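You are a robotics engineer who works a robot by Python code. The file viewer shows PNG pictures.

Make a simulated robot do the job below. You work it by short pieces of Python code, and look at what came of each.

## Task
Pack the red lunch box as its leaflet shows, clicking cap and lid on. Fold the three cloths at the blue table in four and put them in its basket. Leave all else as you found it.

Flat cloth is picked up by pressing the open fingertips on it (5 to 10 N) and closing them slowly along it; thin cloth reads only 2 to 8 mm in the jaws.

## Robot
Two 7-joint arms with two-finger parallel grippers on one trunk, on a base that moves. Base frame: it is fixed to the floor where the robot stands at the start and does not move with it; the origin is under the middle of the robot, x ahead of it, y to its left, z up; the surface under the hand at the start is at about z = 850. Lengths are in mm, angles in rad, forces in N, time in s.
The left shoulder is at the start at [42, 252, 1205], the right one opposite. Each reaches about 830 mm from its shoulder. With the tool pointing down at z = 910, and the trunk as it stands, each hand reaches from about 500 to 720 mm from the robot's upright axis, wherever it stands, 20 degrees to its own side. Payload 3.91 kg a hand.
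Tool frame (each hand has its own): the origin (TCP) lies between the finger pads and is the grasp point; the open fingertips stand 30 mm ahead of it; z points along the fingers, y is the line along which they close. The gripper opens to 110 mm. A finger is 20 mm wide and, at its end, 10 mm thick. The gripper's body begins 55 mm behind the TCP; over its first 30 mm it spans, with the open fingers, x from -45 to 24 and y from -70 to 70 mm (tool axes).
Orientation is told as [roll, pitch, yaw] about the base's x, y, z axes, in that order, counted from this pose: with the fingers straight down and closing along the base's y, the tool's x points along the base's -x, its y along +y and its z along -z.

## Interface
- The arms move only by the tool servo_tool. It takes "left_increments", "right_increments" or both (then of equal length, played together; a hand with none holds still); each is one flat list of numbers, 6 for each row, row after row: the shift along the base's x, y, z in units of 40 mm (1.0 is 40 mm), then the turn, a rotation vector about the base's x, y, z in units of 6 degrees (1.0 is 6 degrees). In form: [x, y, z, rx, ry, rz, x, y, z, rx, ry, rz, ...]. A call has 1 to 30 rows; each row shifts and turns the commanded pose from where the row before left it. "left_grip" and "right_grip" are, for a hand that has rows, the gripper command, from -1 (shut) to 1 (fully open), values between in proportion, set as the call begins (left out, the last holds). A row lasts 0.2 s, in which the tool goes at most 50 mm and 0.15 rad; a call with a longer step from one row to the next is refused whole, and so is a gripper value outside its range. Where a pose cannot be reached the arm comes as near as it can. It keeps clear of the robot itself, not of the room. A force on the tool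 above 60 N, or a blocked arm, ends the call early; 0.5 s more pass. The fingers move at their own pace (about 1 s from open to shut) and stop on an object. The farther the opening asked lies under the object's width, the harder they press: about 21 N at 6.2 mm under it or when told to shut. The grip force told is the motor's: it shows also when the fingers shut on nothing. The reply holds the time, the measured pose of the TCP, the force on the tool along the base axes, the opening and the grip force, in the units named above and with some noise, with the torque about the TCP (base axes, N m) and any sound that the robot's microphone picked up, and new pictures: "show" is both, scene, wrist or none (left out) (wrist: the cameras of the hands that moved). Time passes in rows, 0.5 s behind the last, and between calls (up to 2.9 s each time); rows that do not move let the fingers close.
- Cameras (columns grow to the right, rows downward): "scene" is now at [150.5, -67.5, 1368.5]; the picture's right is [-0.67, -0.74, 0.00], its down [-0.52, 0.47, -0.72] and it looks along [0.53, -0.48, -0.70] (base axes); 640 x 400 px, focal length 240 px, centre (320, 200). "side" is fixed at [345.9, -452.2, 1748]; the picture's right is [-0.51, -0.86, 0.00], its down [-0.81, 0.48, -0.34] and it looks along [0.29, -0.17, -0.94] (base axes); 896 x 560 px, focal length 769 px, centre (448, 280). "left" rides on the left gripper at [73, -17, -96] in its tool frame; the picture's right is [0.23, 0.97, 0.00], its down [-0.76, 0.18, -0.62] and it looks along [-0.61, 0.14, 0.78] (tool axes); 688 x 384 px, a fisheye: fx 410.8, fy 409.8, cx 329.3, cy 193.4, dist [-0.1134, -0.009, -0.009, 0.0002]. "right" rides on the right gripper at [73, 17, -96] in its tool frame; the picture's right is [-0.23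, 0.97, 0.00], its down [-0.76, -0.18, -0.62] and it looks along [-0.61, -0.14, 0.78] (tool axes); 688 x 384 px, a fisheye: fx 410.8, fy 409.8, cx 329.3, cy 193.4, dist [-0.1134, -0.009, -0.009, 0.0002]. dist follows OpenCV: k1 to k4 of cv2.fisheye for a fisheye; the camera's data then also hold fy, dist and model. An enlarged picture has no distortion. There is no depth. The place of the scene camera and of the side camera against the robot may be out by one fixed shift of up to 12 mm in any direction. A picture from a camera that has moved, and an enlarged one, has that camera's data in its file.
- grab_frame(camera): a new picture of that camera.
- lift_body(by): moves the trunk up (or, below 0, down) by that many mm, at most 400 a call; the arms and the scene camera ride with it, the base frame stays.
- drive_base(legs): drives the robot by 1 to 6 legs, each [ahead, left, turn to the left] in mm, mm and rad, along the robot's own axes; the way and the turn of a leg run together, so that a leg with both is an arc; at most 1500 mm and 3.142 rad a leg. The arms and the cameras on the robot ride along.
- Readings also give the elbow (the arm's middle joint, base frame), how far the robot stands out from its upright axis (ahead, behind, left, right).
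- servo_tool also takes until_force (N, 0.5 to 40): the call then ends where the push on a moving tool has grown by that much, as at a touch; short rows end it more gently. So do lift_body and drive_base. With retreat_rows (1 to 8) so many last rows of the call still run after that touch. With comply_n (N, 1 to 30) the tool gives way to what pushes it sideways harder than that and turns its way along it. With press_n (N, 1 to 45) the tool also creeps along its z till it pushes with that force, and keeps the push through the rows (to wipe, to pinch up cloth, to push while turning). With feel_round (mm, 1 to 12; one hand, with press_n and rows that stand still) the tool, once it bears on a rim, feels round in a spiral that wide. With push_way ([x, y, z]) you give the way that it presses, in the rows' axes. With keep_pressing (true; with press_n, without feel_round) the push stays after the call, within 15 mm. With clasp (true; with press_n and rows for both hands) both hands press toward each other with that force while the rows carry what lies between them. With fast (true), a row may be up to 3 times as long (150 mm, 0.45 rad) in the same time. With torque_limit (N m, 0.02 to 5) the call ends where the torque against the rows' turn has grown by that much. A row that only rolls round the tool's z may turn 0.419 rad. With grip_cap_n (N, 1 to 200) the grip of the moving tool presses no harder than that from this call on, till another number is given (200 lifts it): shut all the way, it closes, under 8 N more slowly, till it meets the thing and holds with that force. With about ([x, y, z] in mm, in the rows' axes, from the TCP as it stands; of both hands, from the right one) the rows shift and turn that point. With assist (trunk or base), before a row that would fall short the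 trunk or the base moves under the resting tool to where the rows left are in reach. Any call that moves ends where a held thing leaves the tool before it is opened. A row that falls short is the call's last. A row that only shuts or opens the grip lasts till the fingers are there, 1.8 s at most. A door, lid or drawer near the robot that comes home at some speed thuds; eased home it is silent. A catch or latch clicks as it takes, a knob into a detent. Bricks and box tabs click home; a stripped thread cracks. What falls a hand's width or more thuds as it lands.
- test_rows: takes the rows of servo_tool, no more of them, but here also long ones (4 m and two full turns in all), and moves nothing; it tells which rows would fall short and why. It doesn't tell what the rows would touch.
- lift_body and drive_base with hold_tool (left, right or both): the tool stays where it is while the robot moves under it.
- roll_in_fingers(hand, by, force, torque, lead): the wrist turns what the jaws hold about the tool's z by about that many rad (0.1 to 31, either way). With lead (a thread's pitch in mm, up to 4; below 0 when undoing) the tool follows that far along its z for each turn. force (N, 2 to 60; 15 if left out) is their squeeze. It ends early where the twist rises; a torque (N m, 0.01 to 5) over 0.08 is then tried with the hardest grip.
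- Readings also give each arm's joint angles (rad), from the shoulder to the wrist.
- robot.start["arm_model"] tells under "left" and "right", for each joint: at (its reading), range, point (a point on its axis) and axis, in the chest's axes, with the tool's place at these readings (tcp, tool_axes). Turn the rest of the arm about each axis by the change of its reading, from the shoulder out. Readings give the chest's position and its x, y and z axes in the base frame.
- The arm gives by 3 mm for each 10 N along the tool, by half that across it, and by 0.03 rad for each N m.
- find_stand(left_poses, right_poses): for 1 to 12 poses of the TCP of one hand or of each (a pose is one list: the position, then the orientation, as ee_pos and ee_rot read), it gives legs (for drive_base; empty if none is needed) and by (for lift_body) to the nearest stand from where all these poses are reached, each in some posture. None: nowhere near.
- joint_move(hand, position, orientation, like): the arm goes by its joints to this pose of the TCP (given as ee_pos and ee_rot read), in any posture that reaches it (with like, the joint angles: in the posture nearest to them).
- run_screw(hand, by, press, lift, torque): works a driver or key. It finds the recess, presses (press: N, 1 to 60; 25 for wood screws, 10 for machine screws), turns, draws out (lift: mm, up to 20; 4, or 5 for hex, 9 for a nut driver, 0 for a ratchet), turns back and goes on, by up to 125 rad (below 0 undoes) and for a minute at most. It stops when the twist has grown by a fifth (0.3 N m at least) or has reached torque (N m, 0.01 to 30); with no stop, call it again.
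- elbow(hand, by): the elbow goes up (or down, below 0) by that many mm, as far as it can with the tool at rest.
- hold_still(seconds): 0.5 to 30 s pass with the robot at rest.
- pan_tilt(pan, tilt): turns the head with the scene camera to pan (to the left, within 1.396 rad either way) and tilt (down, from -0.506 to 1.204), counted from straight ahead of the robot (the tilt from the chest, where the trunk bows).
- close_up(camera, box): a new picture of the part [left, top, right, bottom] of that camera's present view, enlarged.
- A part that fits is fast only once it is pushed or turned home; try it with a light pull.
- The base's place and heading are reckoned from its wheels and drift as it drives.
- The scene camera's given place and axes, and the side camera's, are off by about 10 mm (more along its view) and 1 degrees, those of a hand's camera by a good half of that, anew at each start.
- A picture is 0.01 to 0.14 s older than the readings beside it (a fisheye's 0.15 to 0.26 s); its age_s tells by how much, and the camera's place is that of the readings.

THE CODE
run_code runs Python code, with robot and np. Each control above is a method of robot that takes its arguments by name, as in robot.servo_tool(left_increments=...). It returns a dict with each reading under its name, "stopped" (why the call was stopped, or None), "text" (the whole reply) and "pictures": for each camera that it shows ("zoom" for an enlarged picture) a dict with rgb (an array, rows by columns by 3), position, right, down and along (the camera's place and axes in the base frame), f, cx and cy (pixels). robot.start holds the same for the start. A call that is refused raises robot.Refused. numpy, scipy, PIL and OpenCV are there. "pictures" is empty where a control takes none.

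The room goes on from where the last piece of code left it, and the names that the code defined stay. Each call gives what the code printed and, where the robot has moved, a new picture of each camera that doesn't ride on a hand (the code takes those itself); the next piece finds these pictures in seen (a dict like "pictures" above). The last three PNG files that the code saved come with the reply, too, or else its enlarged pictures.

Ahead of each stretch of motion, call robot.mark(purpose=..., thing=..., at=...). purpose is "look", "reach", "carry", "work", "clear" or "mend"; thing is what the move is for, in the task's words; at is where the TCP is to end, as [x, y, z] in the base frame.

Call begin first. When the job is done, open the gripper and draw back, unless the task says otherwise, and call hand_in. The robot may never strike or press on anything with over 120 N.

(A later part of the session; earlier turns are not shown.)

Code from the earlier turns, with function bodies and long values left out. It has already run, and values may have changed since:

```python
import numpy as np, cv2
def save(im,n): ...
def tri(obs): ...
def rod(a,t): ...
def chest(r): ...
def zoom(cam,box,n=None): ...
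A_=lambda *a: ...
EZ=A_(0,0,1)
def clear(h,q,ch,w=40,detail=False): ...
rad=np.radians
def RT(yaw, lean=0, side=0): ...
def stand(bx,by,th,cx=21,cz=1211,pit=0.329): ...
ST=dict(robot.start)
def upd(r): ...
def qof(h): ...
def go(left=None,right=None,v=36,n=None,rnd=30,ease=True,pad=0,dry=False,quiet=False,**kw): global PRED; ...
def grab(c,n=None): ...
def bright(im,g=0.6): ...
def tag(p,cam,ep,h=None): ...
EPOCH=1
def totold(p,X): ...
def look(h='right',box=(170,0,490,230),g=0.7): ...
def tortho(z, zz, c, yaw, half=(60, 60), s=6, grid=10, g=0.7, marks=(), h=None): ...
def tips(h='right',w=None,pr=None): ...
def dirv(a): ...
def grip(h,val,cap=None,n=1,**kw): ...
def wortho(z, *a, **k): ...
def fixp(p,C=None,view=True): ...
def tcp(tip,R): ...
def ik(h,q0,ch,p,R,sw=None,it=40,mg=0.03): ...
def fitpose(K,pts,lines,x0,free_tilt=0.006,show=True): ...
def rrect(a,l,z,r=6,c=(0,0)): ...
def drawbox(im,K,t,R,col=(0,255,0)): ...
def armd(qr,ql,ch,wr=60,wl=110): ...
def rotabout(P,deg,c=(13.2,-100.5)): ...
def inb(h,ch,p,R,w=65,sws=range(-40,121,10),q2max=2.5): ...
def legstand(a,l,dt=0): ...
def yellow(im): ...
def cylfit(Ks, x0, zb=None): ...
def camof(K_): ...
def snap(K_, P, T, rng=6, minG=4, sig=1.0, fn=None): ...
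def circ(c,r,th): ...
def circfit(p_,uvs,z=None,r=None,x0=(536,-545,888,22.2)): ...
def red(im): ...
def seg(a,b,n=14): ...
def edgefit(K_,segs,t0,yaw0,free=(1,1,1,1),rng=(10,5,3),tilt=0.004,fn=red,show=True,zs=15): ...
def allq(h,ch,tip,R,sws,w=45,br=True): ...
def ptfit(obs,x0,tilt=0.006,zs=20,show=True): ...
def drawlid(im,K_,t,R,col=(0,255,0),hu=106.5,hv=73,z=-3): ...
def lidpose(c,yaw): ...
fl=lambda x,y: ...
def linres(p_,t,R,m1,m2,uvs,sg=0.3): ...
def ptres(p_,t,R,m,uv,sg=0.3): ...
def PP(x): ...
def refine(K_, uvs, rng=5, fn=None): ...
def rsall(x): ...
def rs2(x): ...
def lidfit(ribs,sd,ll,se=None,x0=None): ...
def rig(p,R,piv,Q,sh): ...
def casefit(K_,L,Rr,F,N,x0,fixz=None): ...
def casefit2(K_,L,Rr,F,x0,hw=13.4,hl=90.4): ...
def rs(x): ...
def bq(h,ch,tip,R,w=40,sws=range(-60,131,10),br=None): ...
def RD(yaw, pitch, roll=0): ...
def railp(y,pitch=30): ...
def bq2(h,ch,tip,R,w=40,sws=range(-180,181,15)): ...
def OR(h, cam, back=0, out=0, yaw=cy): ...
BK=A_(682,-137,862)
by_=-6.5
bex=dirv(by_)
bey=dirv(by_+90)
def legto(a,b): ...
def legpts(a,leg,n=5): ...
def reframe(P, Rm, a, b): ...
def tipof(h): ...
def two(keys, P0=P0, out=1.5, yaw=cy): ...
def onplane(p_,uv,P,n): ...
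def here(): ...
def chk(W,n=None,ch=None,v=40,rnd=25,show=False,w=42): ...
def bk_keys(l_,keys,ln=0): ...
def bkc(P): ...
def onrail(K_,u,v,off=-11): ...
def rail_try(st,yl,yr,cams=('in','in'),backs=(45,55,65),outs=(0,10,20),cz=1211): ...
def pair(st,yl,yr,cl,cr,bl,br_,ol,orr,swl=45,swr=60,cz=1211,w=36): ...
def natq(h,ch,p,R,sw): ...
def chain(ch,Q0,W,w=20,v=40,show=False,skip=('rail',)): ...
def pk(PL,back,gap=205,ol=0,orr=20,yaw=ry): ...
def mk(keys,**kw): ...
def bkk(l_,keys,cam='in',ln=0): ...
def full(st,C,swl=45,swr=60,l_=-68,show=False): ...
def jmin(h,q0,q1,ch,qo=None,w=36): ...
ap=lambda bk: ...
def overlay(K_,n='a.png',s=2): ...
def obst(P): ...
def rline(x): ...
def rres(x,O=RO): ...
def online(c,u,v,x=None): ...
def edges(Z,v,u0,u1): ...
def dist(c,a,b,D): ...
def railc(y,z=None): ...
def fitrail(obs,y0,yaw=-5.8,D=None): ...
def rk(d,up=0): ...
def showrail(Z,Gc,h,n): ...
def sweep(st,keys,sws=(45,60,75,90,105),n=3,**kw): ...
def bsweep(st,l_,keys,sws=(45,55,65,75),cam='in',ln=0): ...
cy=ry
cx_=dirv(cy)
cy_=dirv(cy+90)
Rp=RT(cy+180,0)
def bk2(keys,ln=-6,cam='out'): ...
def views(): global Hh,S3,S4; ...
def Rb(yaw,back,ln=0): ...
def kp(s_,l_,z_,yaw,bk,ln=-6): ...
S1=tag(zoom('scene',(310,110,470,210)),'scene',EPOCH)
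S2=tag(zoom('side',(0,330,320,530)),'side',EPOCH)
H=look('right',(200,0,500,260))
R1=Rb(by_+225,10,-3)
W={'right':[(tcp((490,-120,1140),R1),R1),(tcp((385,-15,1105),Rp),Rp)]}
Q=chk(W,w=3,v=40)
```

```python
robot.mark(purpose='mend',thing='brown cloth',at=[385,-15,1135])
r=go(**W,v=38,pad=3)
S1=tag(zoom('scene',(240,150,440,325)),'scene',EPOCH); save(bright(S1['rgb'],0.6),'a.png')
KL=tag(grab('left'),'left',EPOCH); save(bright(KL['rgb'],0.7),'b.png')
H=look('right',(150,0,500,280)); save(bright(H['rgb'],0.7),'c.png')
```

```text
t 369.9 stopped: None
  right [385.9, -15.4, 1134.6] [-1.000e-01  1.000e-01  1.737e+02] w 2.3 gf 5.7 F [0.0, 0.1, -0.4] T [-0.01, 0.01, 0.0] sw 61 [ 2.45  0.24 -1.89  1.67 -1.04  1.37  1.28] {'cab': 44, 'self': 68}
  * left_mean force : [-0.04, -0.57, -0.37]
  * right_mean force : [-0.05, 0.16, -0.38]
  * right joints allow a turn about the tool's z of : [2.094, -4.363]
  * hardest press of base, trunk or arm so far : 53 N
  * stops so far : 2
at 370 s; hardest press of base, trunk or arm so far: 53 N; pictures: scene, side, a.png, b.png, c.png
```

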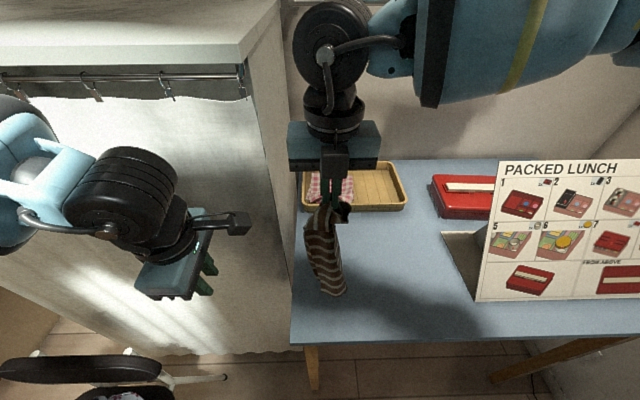

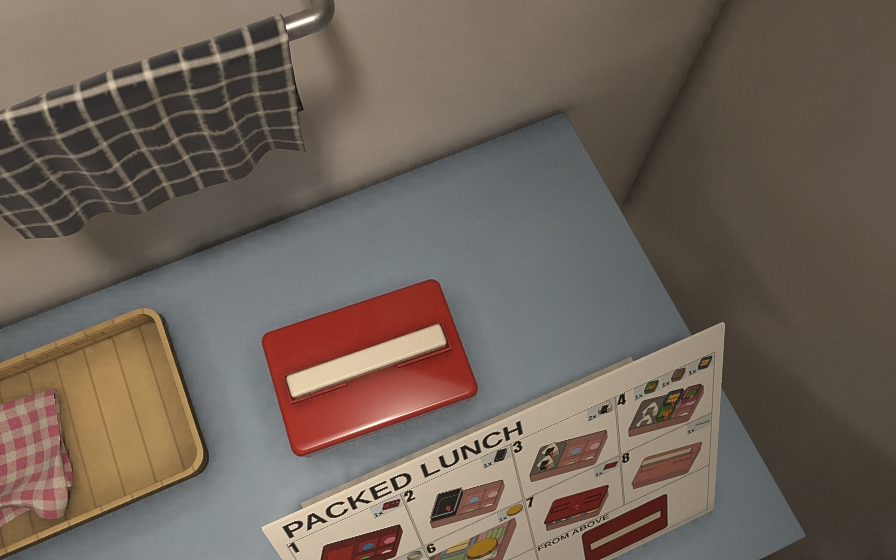

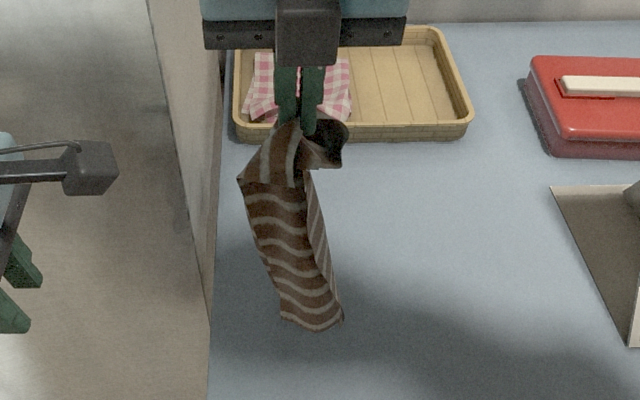

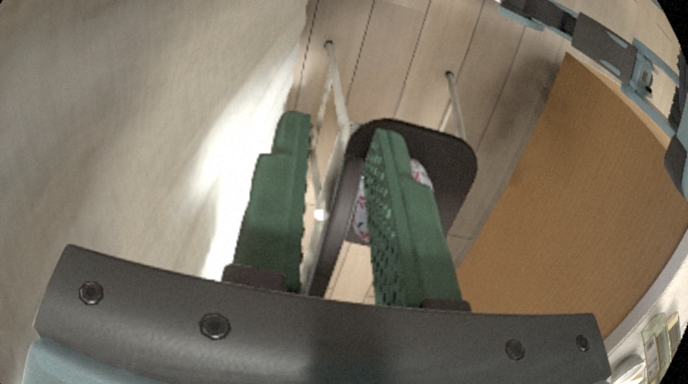

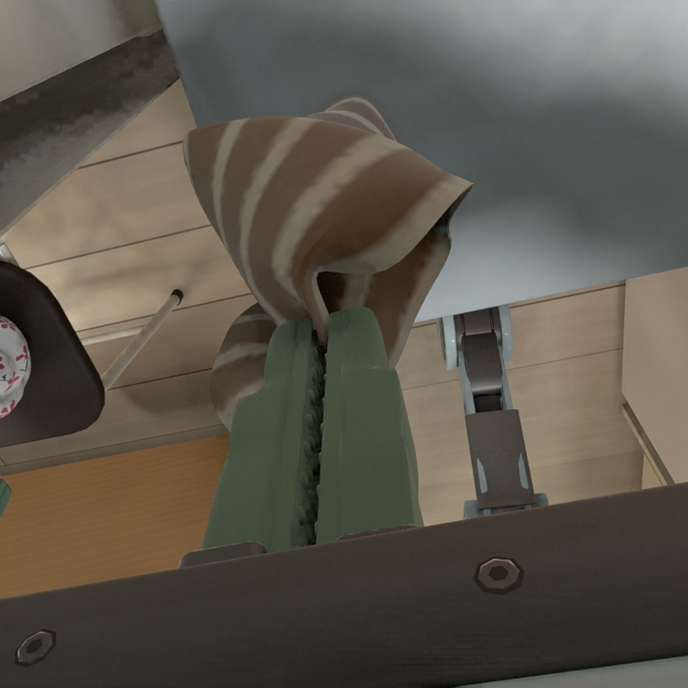

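```python
def Rs(side): return rod(cx_,rad(side))@Rp   # wrist toward -y for side>0
print((-Rs(10)[:,2]).round(2))
W={'right':[(tcp((378,14,1090),Rs(8)),Rs(8)),(tcp((377,8,1072),Rs(8)),Rs(8)),(tcp((374,-22,1052),Rs(8)),Rs(8)),(tcp((358,-165,925),Rs(5)),Rs(5)),(tcp((354,-204,874),Rs(0)),Rs(0))]}
Q=chk(W,w=3,v=22,rnd=10)
r=go(**W,v=22,rnd=10,pad=1)
S1=tag(zoom('scene',(280,220,440,340)),'scene',EPOCH); save(bright(S1['rgb'],0.6),'a.png')
KR=tag(grab('right'),'right',EPOCH); save(bright(KR['rgb'],0.7),'b.png')
im=tortho(S1,860,(365,-100),cy,(110,170),3,20,g=0.6); save(im,'c.png')
```

```text
[-0.02 -0.17  0.98]
right n 18 err 0 min {'cab': 44, 'self': 69, 'leaf': 53} jm 0.28 end [ 2.18  0.67 -2.29  1.98 -1.57  0.99  1.22] sw 61
  arms 47
t 376.2 stopped: None
  right [354.4, -203.7, 904.9] [ 1.000e-01 -2.000e-01  1.734e+02] w 2.3 gf 5.7 F [0.1, 0.0, -0.3] T [0.0, 0.0, 0.0] sw 65 [ 2.11  0.71 -2.2   1.97 -1.6   1.06  1.21] {'leaf': 54}
  * right joints allow a turn about the tool's z of : [1.745, -4.189]
  * hardest press of base, trunk or arm so far : 53 N
  * stops so far : 2
at 376 s; hardest press of base, trunk or arm so far: 53 N; pictures: scene, side, a.png, b.png, c.png
```

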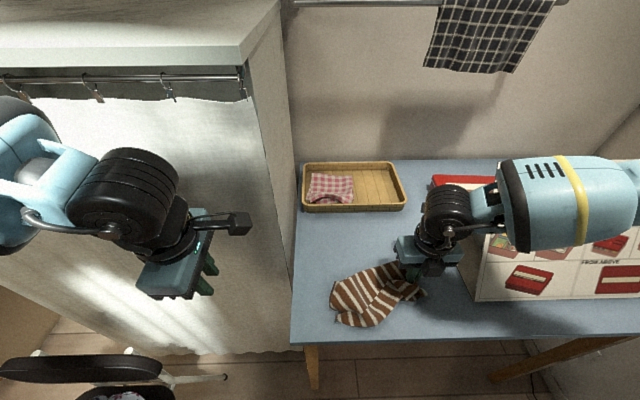

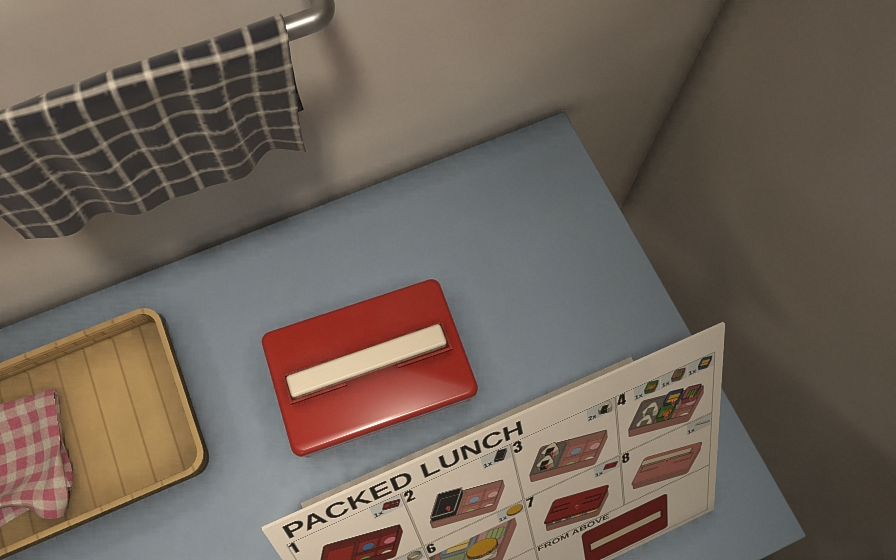

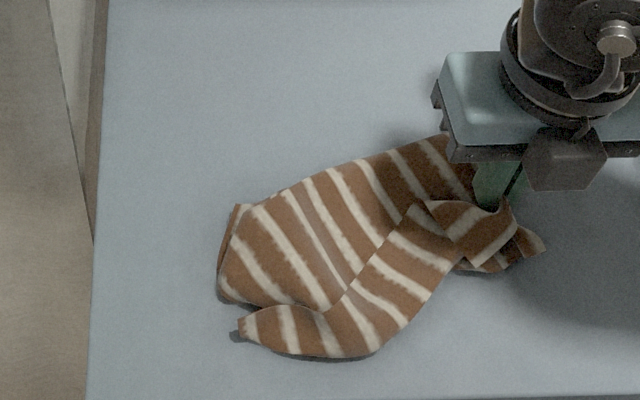

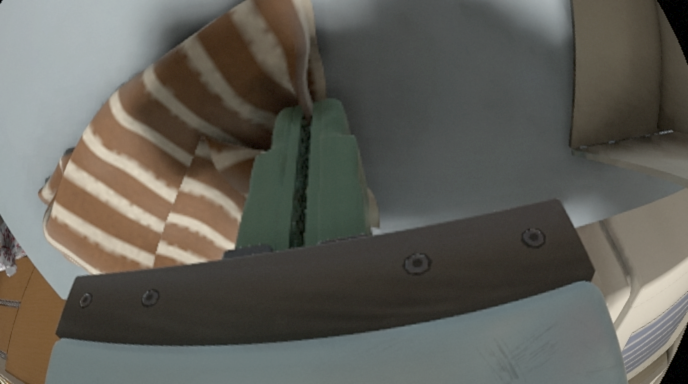

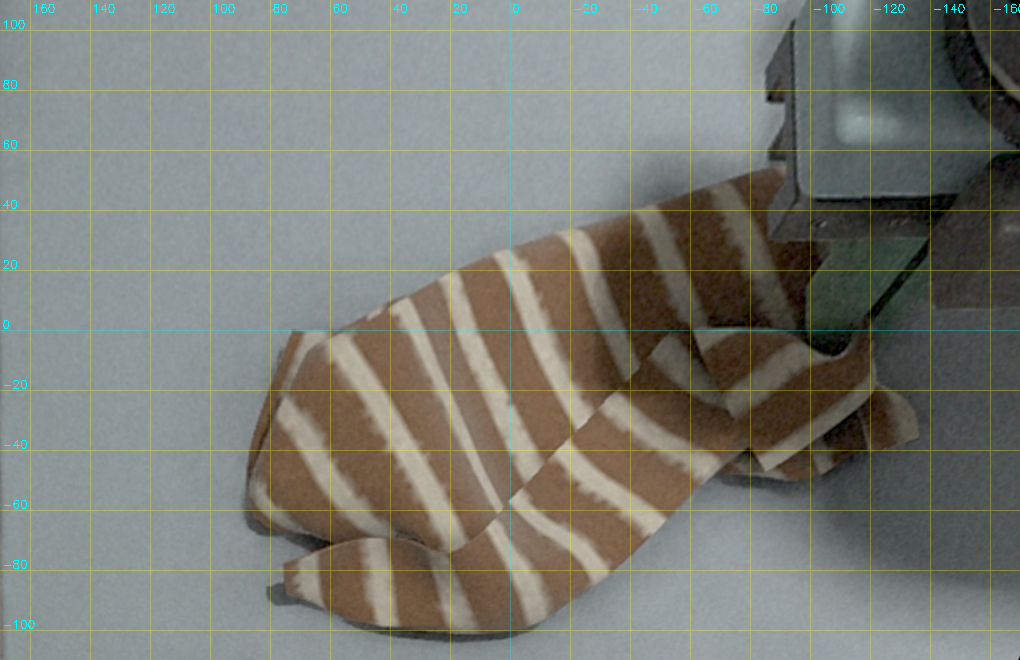

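```python
r=go(right=[(tcp((353,-210,864),Rp),Rp)],n=2)
r=grip('right',24/55-1,cap=200)
Rr2=OR('right','in',8,15,cy)
W={'right':[(tcp((353,-213,900),Rp),Rp),(tcp((345,-190,965),Rr2),Rr2)]}
Q=chk(W,w=30)
r=go(**W,v=38,pad=2)
S1=tag(zoom('scene',(315,245,445,335)),'scene',EPOCH); save(bright(S1['rgb'],0.6),'a.png')
KR=tag(grab('right'),'right',EPOCH); save(bright(KR['rgb'],0.7),'b.png')
im=tortho(S1,858,(350,-115),cy,(100,140),3.6,20,g=0.6); save(im,'c.png')
```

```text
t 376.9 stopped: None
  right [353.0, -210.0, 894.1] [ 1.000e-01 -2.000e-01  1.734e+02] w 2.3 gf 5.7 F [0.0, 0.0, 0.1] T [0.0, 0.01, 0.0] sw 65 [ 2.09  0.72 -2.21  1.96 -1.62  1.05  1.21] {'leaf': 45}
  * right joints allow a turn about the tool's z of : [1.745, -4.189]
  * hardest press of base, trunk or arm so far : 53 N
  * stops so far : 2
t 377.5 stopped: None
  right [352.9, -210.3, 894.1] [ -0.5  -0.2 173.4] w 24.4 gf 0.1 F [0.0, 0.0, -0.1] T [0.0, 0.01, 0.0] sw 65 [ 2.09  0.73 -2.21  1.96 -1.62  1.04  1.2 ] {'leaf': 45}
  * left_mean force : [-0.07, -0.39, -0.1]
  * right_mean force : [0.04, 0.03, -0.02]
  * right joints allow a turn about the tool's z of : [1.745, -4.189]
  * hardest press of base, trunk or arm so far : 53 N
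  * stops so far : 2
right n 15 err 0 min {'leaf': 47} jm 0.32 end [ 2.28  0.96 -2.14  2.19 -1.55  0.95 -0.42] sw 72
  arms 211
t 381.3 stopped: None
  right [341.1, -196.9, 993.7] [  9.  15. -94.] w 24.4 gf 0.0 F [0.2, 0.3, -0.2] T [-0.04, 0.03, -0.01] sw 72 [ 2.3   0.96 -2.14  2.2  -1.56  0.94 -0.42] {'leaf': 73}
  * left_mean force : [0.17, -0.23, -0.09]
  * right_mean force : [0.16, 0.3, -0.19]
  * right joints allow a turn about the tool's z of : [3.491, -2.443]
  * hardest press of base, trunk or arm so far : 53 N
  * stops so far : 2
at 381 s; hardest press of base, trunk or arm so far: 53 N; pictures: scene, side, a.png, b.png, c.png
```

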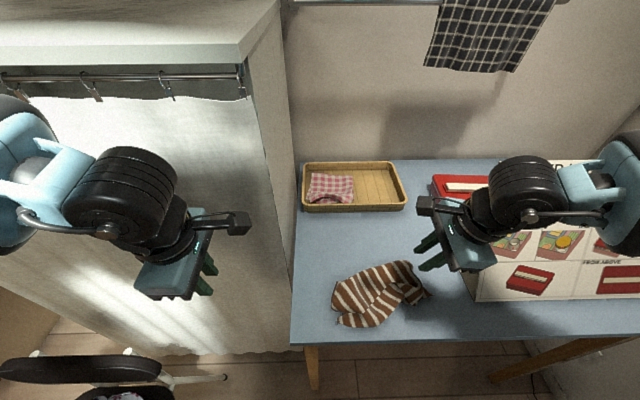

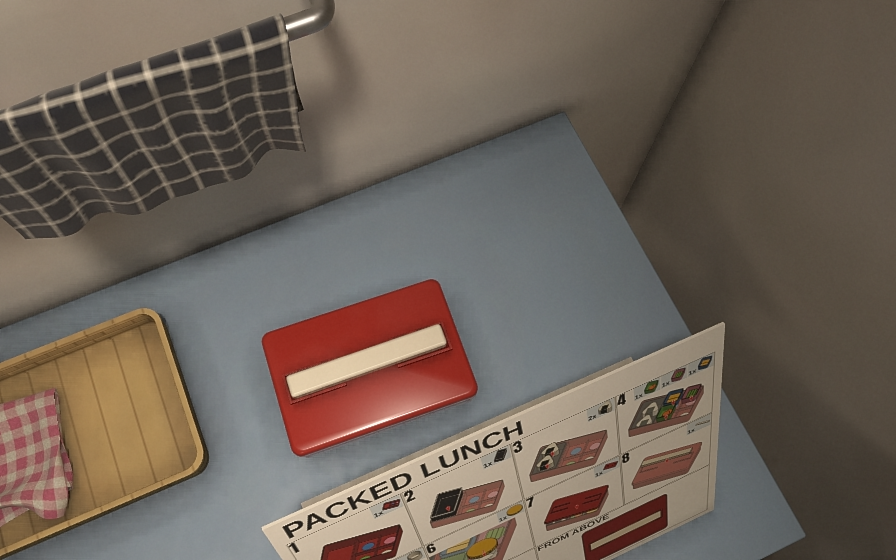

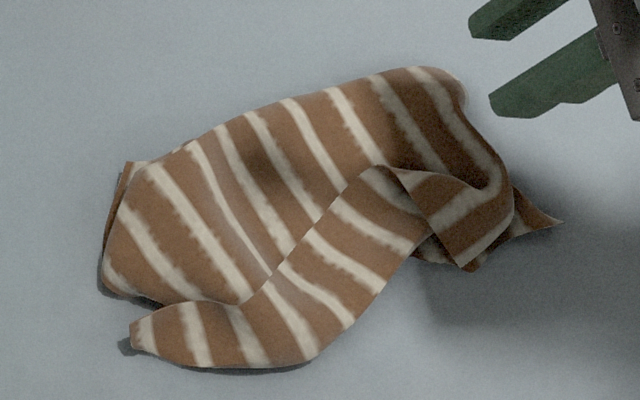

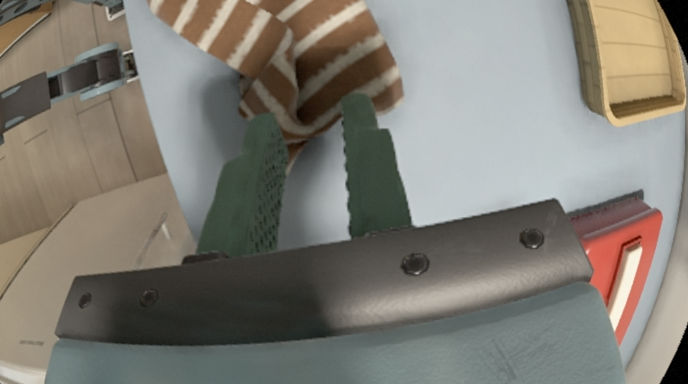

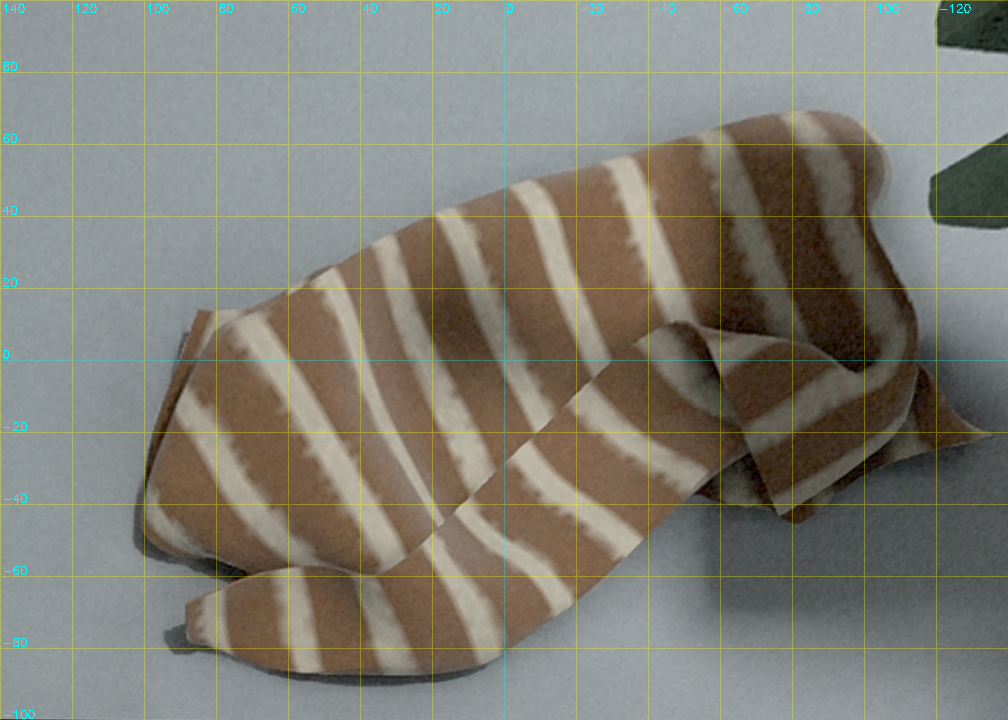

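```python
H=look('right',(200,20,380,190)); save(bright(H['rgb'],0.55),'a.png')
S2=tag(zoom('scene',(385,265,437,310)),'scene',EPOCH); save(bright(S2['rgb'],0.5),'b.png')
S3=tag(zoom('scene',(322,278,386,330)),'scene',EPOCH); save(bright(S3['rgb'],0.6),'c.png')
```

```text
at 381 s; hardest press of base, trunk or arm so far: 53 N; pictures: a.png, b.png, c.png
```

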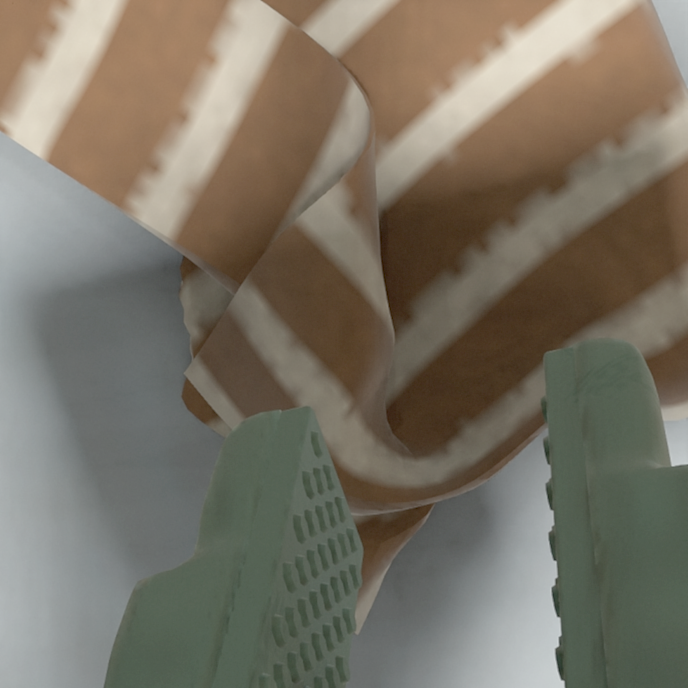

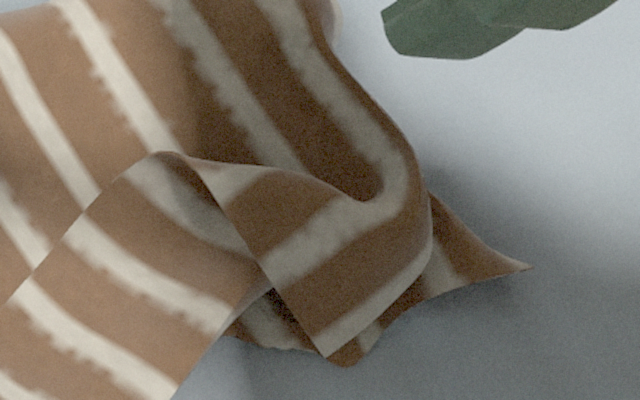

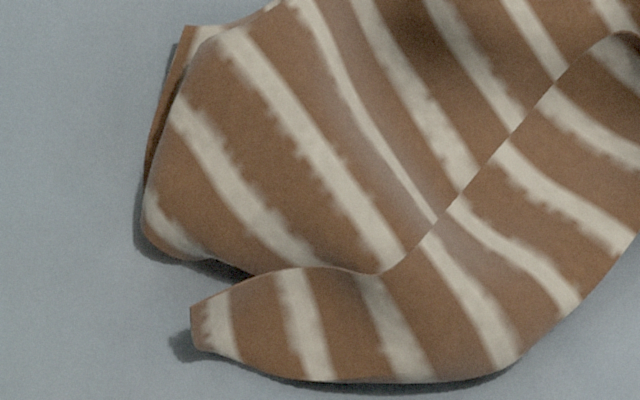

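```python
O_=A_(350,-115,856)
def lc(P): D=np.array(P)-O_; return np.array([D@cx_,D@cy_,D[2]]).round(0)
c1,c2=camof(S2),camof(H)
for n,a,b in[('corner',(325,358),(184,374)),('stripe2 hem',(268,272),(240,292)),('stripe3 hem',(212,193),(305,212)),('peak',(165,152),(368,110)),('valley',(365,200),(405,450)),('under corner',(345,366),(185,408)),('bottom edge',(430,195),(432,508)),('flap s4',(222,330),(160,235))]:
    X,e=tri([(c1,*a),(c2,*b)]); print(n,lc(X),e)
```

```text
corner [-41. -75.  -2.] [2.4 2.4]
stripe2 hem [-25. -62.  12.] [2.1 2.1]
stripe3 hem [ -9. -51.  22.] [1.1 1.1]
peak [  3. -40.  21.] [3.2 3.2]
valley [ -4. -96.   4.] [0.8 0.8]
under corner [-43. -81.  -3.] [1.7 1.7]
bottom edge [  -3. -110.    5.] [3.4 3.4]
flap s4 [-36. -50.   5.] [1.8 1.8]
at 381 s; hardest press of base, trunk or arm so far: 53 N; pictures: none, as the robot has not moved
```

```python
def L2(s,l,z=0): return O_+s*cx_+l*cy_+z*EZ
RRg=OR('right','in',0,12,cy); RLg=OR('left','in',0,3,cy)
W={'right':[(tcp(L2(-4,-83,45),RRg),RRg),(tcp(L2(-4,-83,6),RRg),RRg)]}
Q=chk(W,w=40); qr_=Q['right'][-1]
Q2=chain(chest(ST),{'right':qr_},{'right':[(tcp(L2(-15,-110,55),RRg),RRg)]},w=3)
Q3=chain(chest(ST),{'left':qof('left')},{'left':[(tcp(L2(-74,76,60),RLg),RLg),(tcp(L2(-74,76,0),RLg),RLg)]},w=30)
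print('arms',armd(Q2['right'],Q3['left'],chest(ST),3,30))
gap=198; ry=cy
for st in[here(),(-107,-41,-6.8)]:
    print(st); sweep(st,[((300,-10,900),0),((305,-5,1115),12),((310,-5,1080),12),((435,-15,965),20),((395,-12,930),15),((340,-8,870),15)],n=1,ol=3,orr=18)
```

```text
right n 5 err 0 min {'leaf': 56} jm 0.34 end [ 2.09  0.84 -2.23  2.03 -1.59  0.86 -0.46] sw 66
  arms 213
   right err 0 {'leaf': 35} jm 0.34 [ 2.22  0.98 -2.22  2.12 -1.5   0.97 -0.53] sw 69
   left err 0 {'cab': 36, 'self': 37} jm 0.17 [ 2.02  0.01 -2.08  1.86 -1.61  1.    0.26] sw 65
arms 55.71478386639352
(-47.3, 52.9, np.float64(-6.589014644004467))
[300 -10 900   0]  l:  31s    39c    48c    62c    67c    r:    -    55l*   55l    55l    55l  
[ 305   -5 1115   12]  l:  37s    43s    43s    38c    43s*   r:    -      -    80 *   80     80   
[ 310   -5 1080   12]  l:  47s    64s    49c    37c    50c*   r:    -      -    80     80     80   
[435 -15 965  20]  l:  12c    18c    23c    23c    26c    r:    -    41l    41l    41l    41l  
[395 -12 930  15]  l:  30c    27c    37c    37c    41c    r:    -    41l*   41l    41l    41l  
[340  -8 870  15]  l:  26s    40c    57s    67s    70s    r:    -    47l*   47l    47l    47l  
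(-107, -41, -6.8)
[300 -10 900   0]  l:  67s    80     80     80     80     r:  55l*   55l    55l    55l    55l  
[ 305   -5 1115   12]  l:  80     80     80     79c    73c*   r:  80 *   80     80     80     80   
[ 310   -5 1080   12]  l:  80     80     80     73c    71c    r:  80 *   80     80     80     80   
[435 -15 965  20]  l:  31c    33c    33c    33c    33c    r:  40l*   41l    41l    41l    41l  
[395 -12 930  15]  l:  41c    41c    41c    41c    41c    r:  41l*   41l    41l    41l    41l  
[340  -8 870  15]  l:  65s    79c    79c    79c    79c    r:  47l*   47l    47l    47l    47l
at 381 s; hardest press of base, trunk or arm so far: 53 N; pictures: none, as the robot has not moved
```

```python
sweep(here(),[((290,-20,900),0),((285,-20,1110),5),((290,-20,1075),8),((405,-30,965),15),((372,-26,930),12),((318,-20,870),12)],n=2,ol=3,orr=15,sws=(55,65,75,85,95))
```

```text
[290 -20 900   0]  l:  35s    40c    47c    58s    62s    r:    -    58l    59l    59l    59l  
[ 288  -20 1005    2]  l:  48s    44c    35c    42c    59s    r:    -    80 *   80     80     80   
[ 285  -20 1110    5]  l:  51s    51s    51s    40c    33c    r:    -      -    80 *   80     80   
[ 288  -20 1092    6]  l:  52s    56s    50c    38c    36c    r:    -      -    80 *   80     80   
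[ 290  -20 1075    8]  l:  54s    57s    46c    37c    42c    r:    -      -    80 *   80 *   80 * 
[ 348  -25 1020   12]  l:  34c    30c    28c    34c    42c    r:    -    80 *   80     80     80   
[405 -30 965  15]  l:  17c    22c    29c    28c    28c    r:  34l*   34l    34l    34l    34l  
[388 -28 948  14]  l:  26c    27c    36c    35c    36c    r:    -    35l    35l    35l    36l  
[372 -26 930  12]  l:  29c    33c    43c    43c    44c    r:    -    37l    37l    37l    37l  
[345 -23 900  12]  l:  36s    39c    49c    60s    64c    r:    -    42l    42l    42l    42l  
[318 -20 870  12]  l:  31s    41s    51s    59s    63s    r:    -    48l    48l    48l    48l
at 381 s; hardest press of base, trunk or arm so far: 53 N; pictures: none, as the robot has not moved
```

```python
A3=(-105,-25,-7)
print([(clear('right',qof('right'),stand(*s_),24,True),clear('left',qof('left'),stand(*s_),22,True)) for s_ in legpts(here(),legto(here(),A3),3)])
robot.mark(purpose='mend',thing='brown cloth',at=[336,-204,892])
assert min([80]+[clear('right',qof('right'),stand(*s_),24) for s_ in legpts(here(),legto(here(),A3),3)])>30
r=upd(robot.drive_base(legs=[legto(here(),A3)])); print(here(),r['stopped'])
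RLh=OR('left','in',0,3,cy)
W={'right':[(tcp(L2(-4,-83,55),RRg),RRg)],'left':[(tcp(L2(-74,125,85),RLh),RLh)]}
Q=chk(W,w=40)
r=go(**W,v=32,pad=1,right_grip=40/55-1,left_grip=30/55-1)
H2=look('right',(170,0,470,220)); save(bright(H2['rgb'],0.55),'a.png')
im=tortho(H2,862,L2(-4,-83),cy,(60,60),6,10,g=0.55,marks=tips('right')); save(im,'b.png')
HL=look('left',(170,0,490,220)); im=tortho(HL,858,L2(-74,76),cy,(60,60),6,10,g=0.6,marks=tips('left')); save(im,'c.png')
```

```text
[({'leaf': 62}, {}), ({'leaf': 61}, {}), ({'leaf': 71}, {})]
(-106.5, -23.2, np.float64(-6.990085100596043)) None
right n 5 err 0 min {'leaf': 44} jm 0.36 end [ 2.12  0.59 -2.09  1.85 -1.4   0.95 -0.42] sw 67
left n 5 err 0 min {} jm 0.19 end [ 2.21  0.47 -2.06  2.07 -1.47  1.09 -0.05] sw 66
  arms 59
t 384.7 stopped: None
  left [291.2, 18.9, 970.3] [ 0.1  2.9 83.5] w 29.7 gf 0.1 F [0.0, -0.1, -0.3] T [0.0, 0.0, -0.01] sw 66 [ 2.2   0.47 -2.06  2.06 -1.48  1.09 -0.05] {}
  right [335.8, -202.4, 940.5] [ -0.1  12.  -96.6] w 40.2 gf 0.0 F [0.1, 0.1, -0.3] T [0.01, 0.01, -0.01] sw 68 [ 2.1   0.59 -2.08  1.85 -1.41  0.96 -0.42] {'leaf': 58}
  * left joints allow a turn about the tool's z of : [2.967, -3.316]
  * right joints allow a turn about the tool's z of : [3.665, -2.443]
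  * hardest press of base, trunk or arm so far : 53 N
  * stops so far : 2
at 385 s; hardest press of base, trunk or arm so far: 53 N; pictures: scene, side, a.png, b.png, c.png
```

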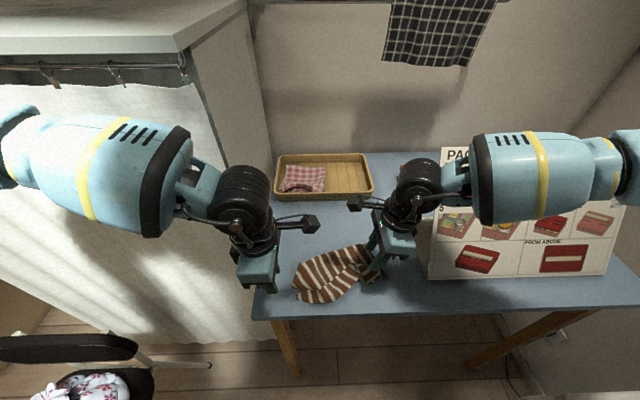

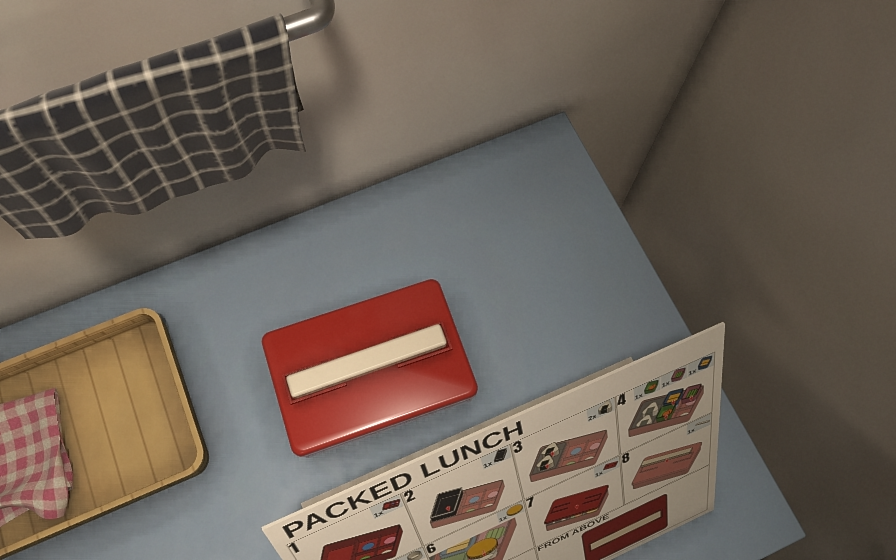

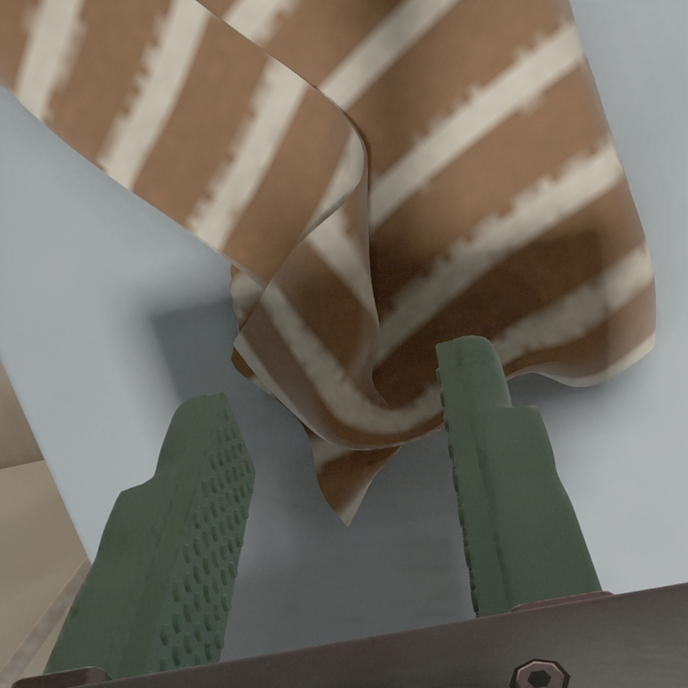

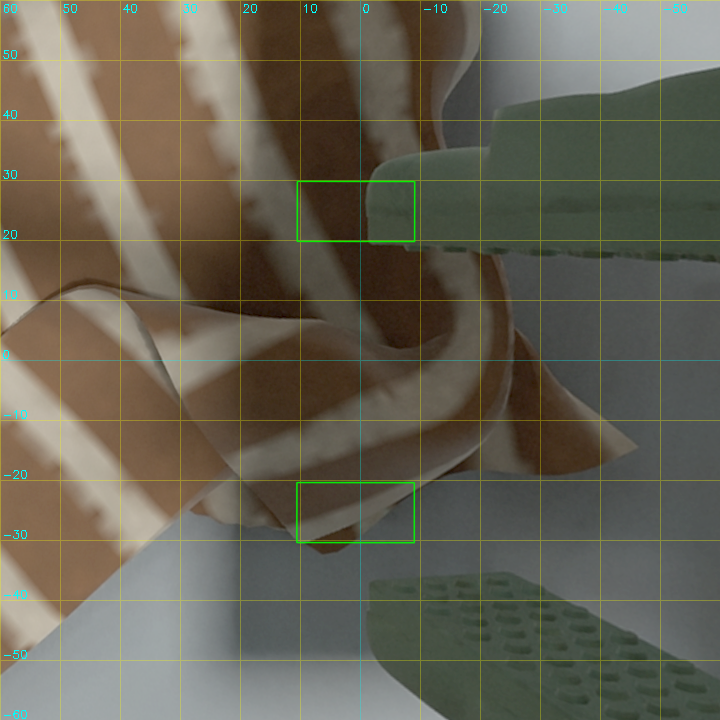

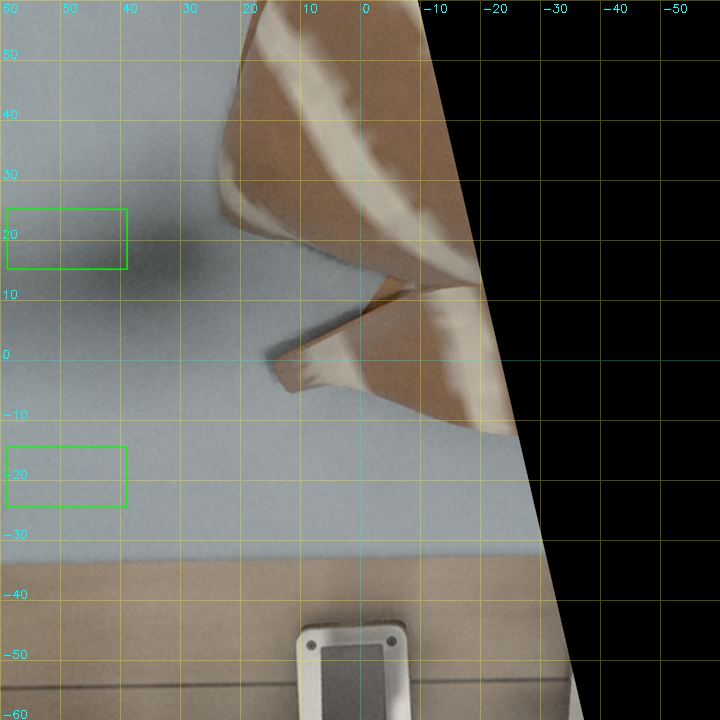

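```python
r=go(right=[(tcp(L2(-4,-76,7),RRg),RRg)],v=20,until_force=3)
r=grip('right',-1)
H2=look('right',(170,0,470,220)); save(bright(H2['rgb'],0.55),'a.png')
print(ST['right_width'])
if ST['right_width']>1.2:
    r=go(right=[(tcp(L2(-22,-98,55),RRg),RRg)],v=20,pad=1)
    H2=look('right',(130,0,510,280)); save(bright(H2['rgb'],0.55),'b.png')
S1=tag(zoom('scene',(280,220,410,315)),'scene',EPOCH); save(bright(S1['rgb'],0.6),'c.png')
```

```text
t 387.1 stopped: None
  right [337.5, -196.6, 892.1] [ -0.1  12.  -96.7] w 40.2 gf 0.0 F [0.1, 0.0, -0.1] T [-0.02, 0.01, -0.02] sw 66 [ 2.02  0.54 -2.13  1.79 -1.48  0.87 -0.4 ] {'leaf': 62}
  * right joints allow a turn about the tool's z of : [3.491, -2.443]
  * hardest press of base, trunk or arm so far : 53 N
  * stops so far : 2
t 392.2 stopped: None
  right [337.4, -196.6, 892.3] [  0.   12.  -96.2] w 2.8 gf 3.5 F [0.0, 0.3, 0.6] T [-0.03, 0.01, -0.01] sw 66 [ 2.02  0.54 -2.12  1.79 -1.48  0.88 -0.41] {'leaf': 63}
  * left_mean force : [0.27, -0.2, -0.29]
  * right_mean force : [0.02, 0.17, 0.48]
  * right joints allow a turn about the tool's z of : [3.491, -2.443]
  * hardest press of base, trunk or arm so far : 53 N
  * stops so far : 2
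2.8
t 393.7 stopped: None
  right [316.4, -215.9, 940.1] [ -0.1  12.1 -96.7] w 2.5 gf 3.6 F [0.2, 0.2, -0.4] T [-0.01, 0.03, -0.01] sw 68 [ 2.12  0.65 -2.1   1.94 -1.45  0.95 -0.39] {'leaf': 49}
  * right joints allow a turn about the tool's z of : [3.491, -2.618]
  * hardest press of base, trunk or arm so far : 53 N
  * stops so far : 2
at 394 s; hardest press of base, trunk or arm so far: 53 N; pictures: scene, side, a.png, b.png, c.png
```

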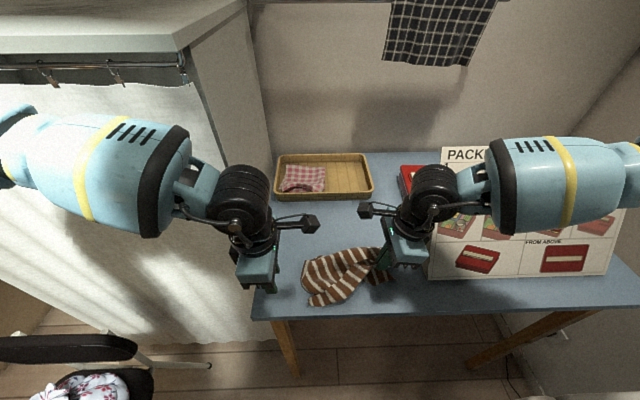

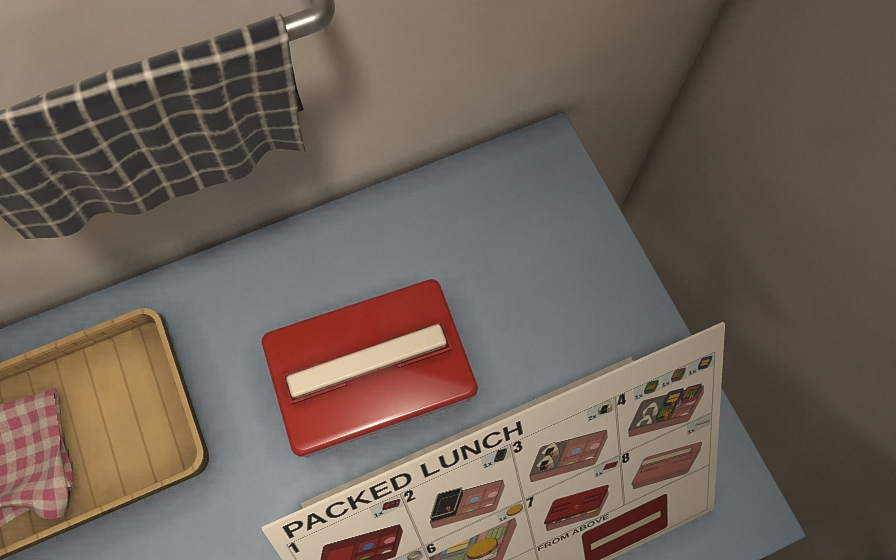

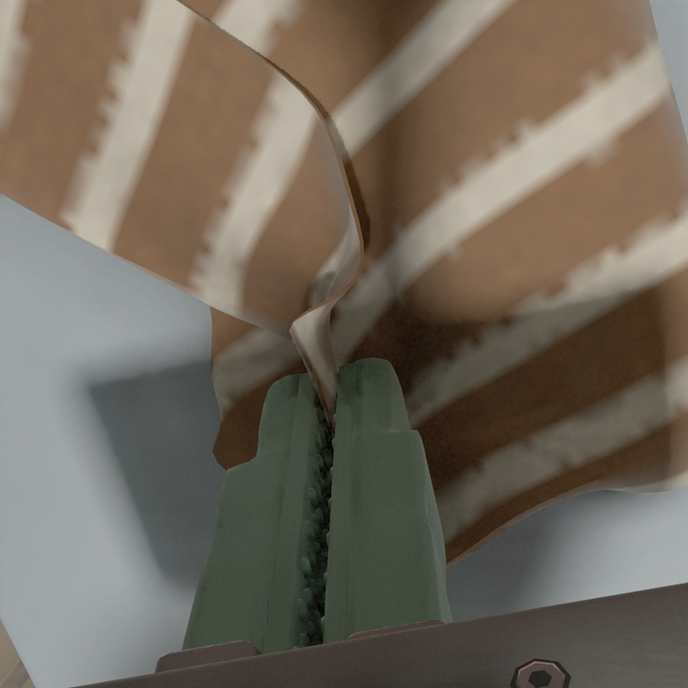

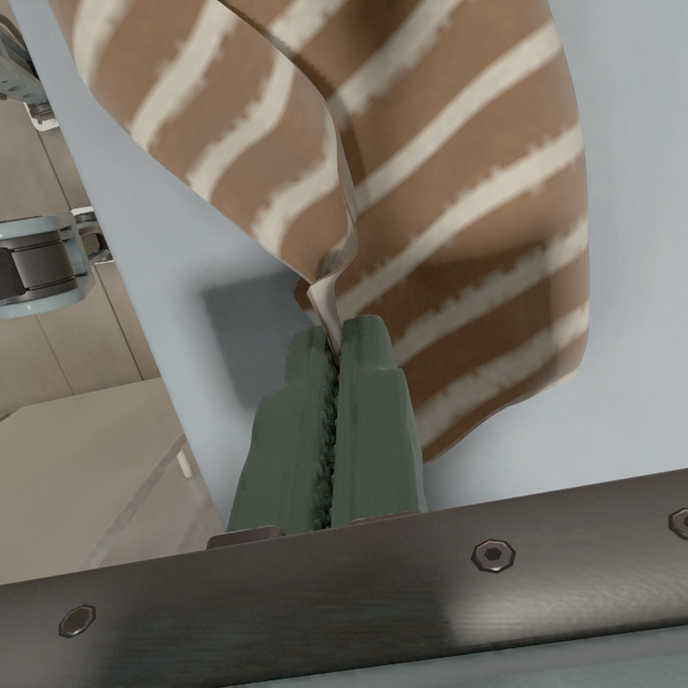

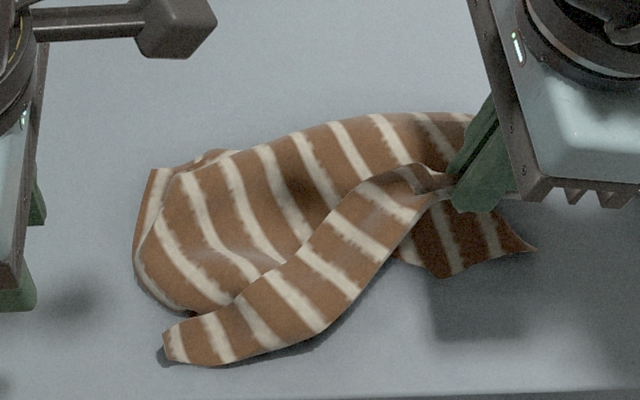

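```python
im=tortho(S1,858,L2(-74,56),cy,(60,60),6,10,g=0.6); save(im,'a.png')
HL=look('left',(170,0,490,220)); im=tortho(HL,858,L2(-74,56),cy,(60,60),6,10,g=0.6); save(im,'b.png')
W={'left':[(tcp(L2(-70,58,35),RLh),RLh)]}; Q=chk(W,w=24)
```

```text
left n 4 err 0 min {'self': 65} jm 0.47 end [ 2.08  0.25 -2.06  1.9  -1.54  1.04  0.04] sw 65
  arms 12
at 394 s; hardest press of base, trunk or arm so far: 53 N; pictures: a.png, b.png
```

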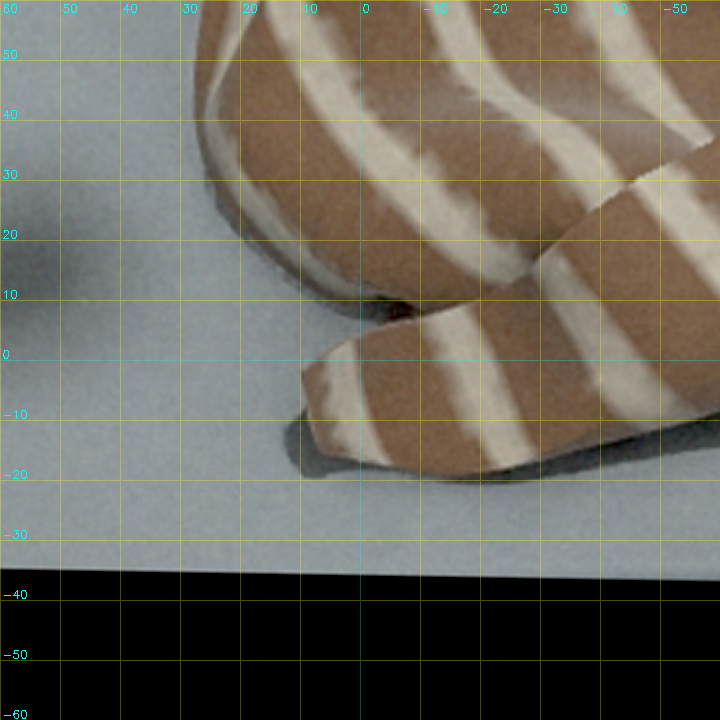

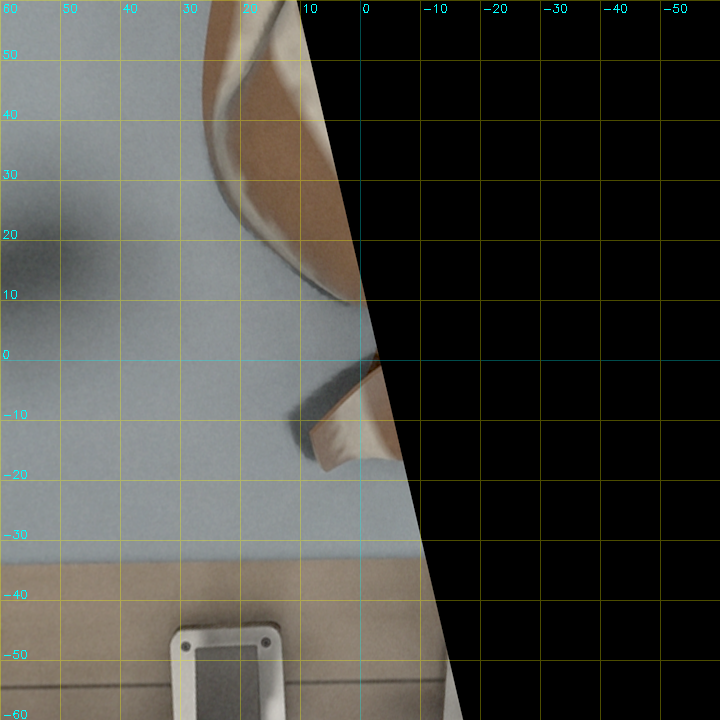

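```python
RLg=OR('left','in',0,15,cy); RRg2=OR('right','in',0,18,cy)
W={'left':[(tcp(L2(-83,53,35),RLg),RLg),(tcp(L2(-83,53,2),RLg),RLg)],'right':[(tcp(L2(-24,-98,62),RRg2),RRg2)]}; Q=chk(W,w=24)
r=go(**W,v=22,rnd=10,left_grip=24/55-1,until_force=4)
HL=look('left',(170,0,490,220)); save(bright(HL['rgb'],0.6),'a.png')
```

```text
left n 5 err 0 min {} jm 0.45 end [ 1.98  0.36 -2.09  1.98 -1.72  0.83  0.08] sw 69
right n 5 err 0 min {'leaf': 41} jm 0.47 end [ 2.1   0.73 -2.07  1.96 -1.41  0.89 -0.47] sw 70
  arms 45
t 398.7 stopped: None
  left [274.5, -45.0, 886.8] [ 0.  15.2 83.6] w 23.7 gf 0.1 F [0.1, -0.5, 0.0] T [0.06, 0.02, -0.01] sw 69 [ 1.98  0.37 -2.08  1.98 -1.73  0.83  0.08] {}
  right [314.1, -218.8, 945.4] [  0.2  17.9 -96.7] w 2.5 gf 3.8 F [0.3, 0.3, -0.2] T [-0.03, 0.03, 0.01] sw 69 [ 2.12  0.72 -2.09  1.96 -1.41  0.88 -0.46] {'leaf': 40}
  * left joints allow a turn about the tool's z of : [3.142, -2.967]
  * right joints allow a turn about the tool's z of : [3.665, -2.443]
  * hardest press of base, trunk or arm so far : 53 N
  * stops so far : 2
at 399 s; hardest press of base, trunk or arm so far: 53 N; pictures: scene, side, a.png
```

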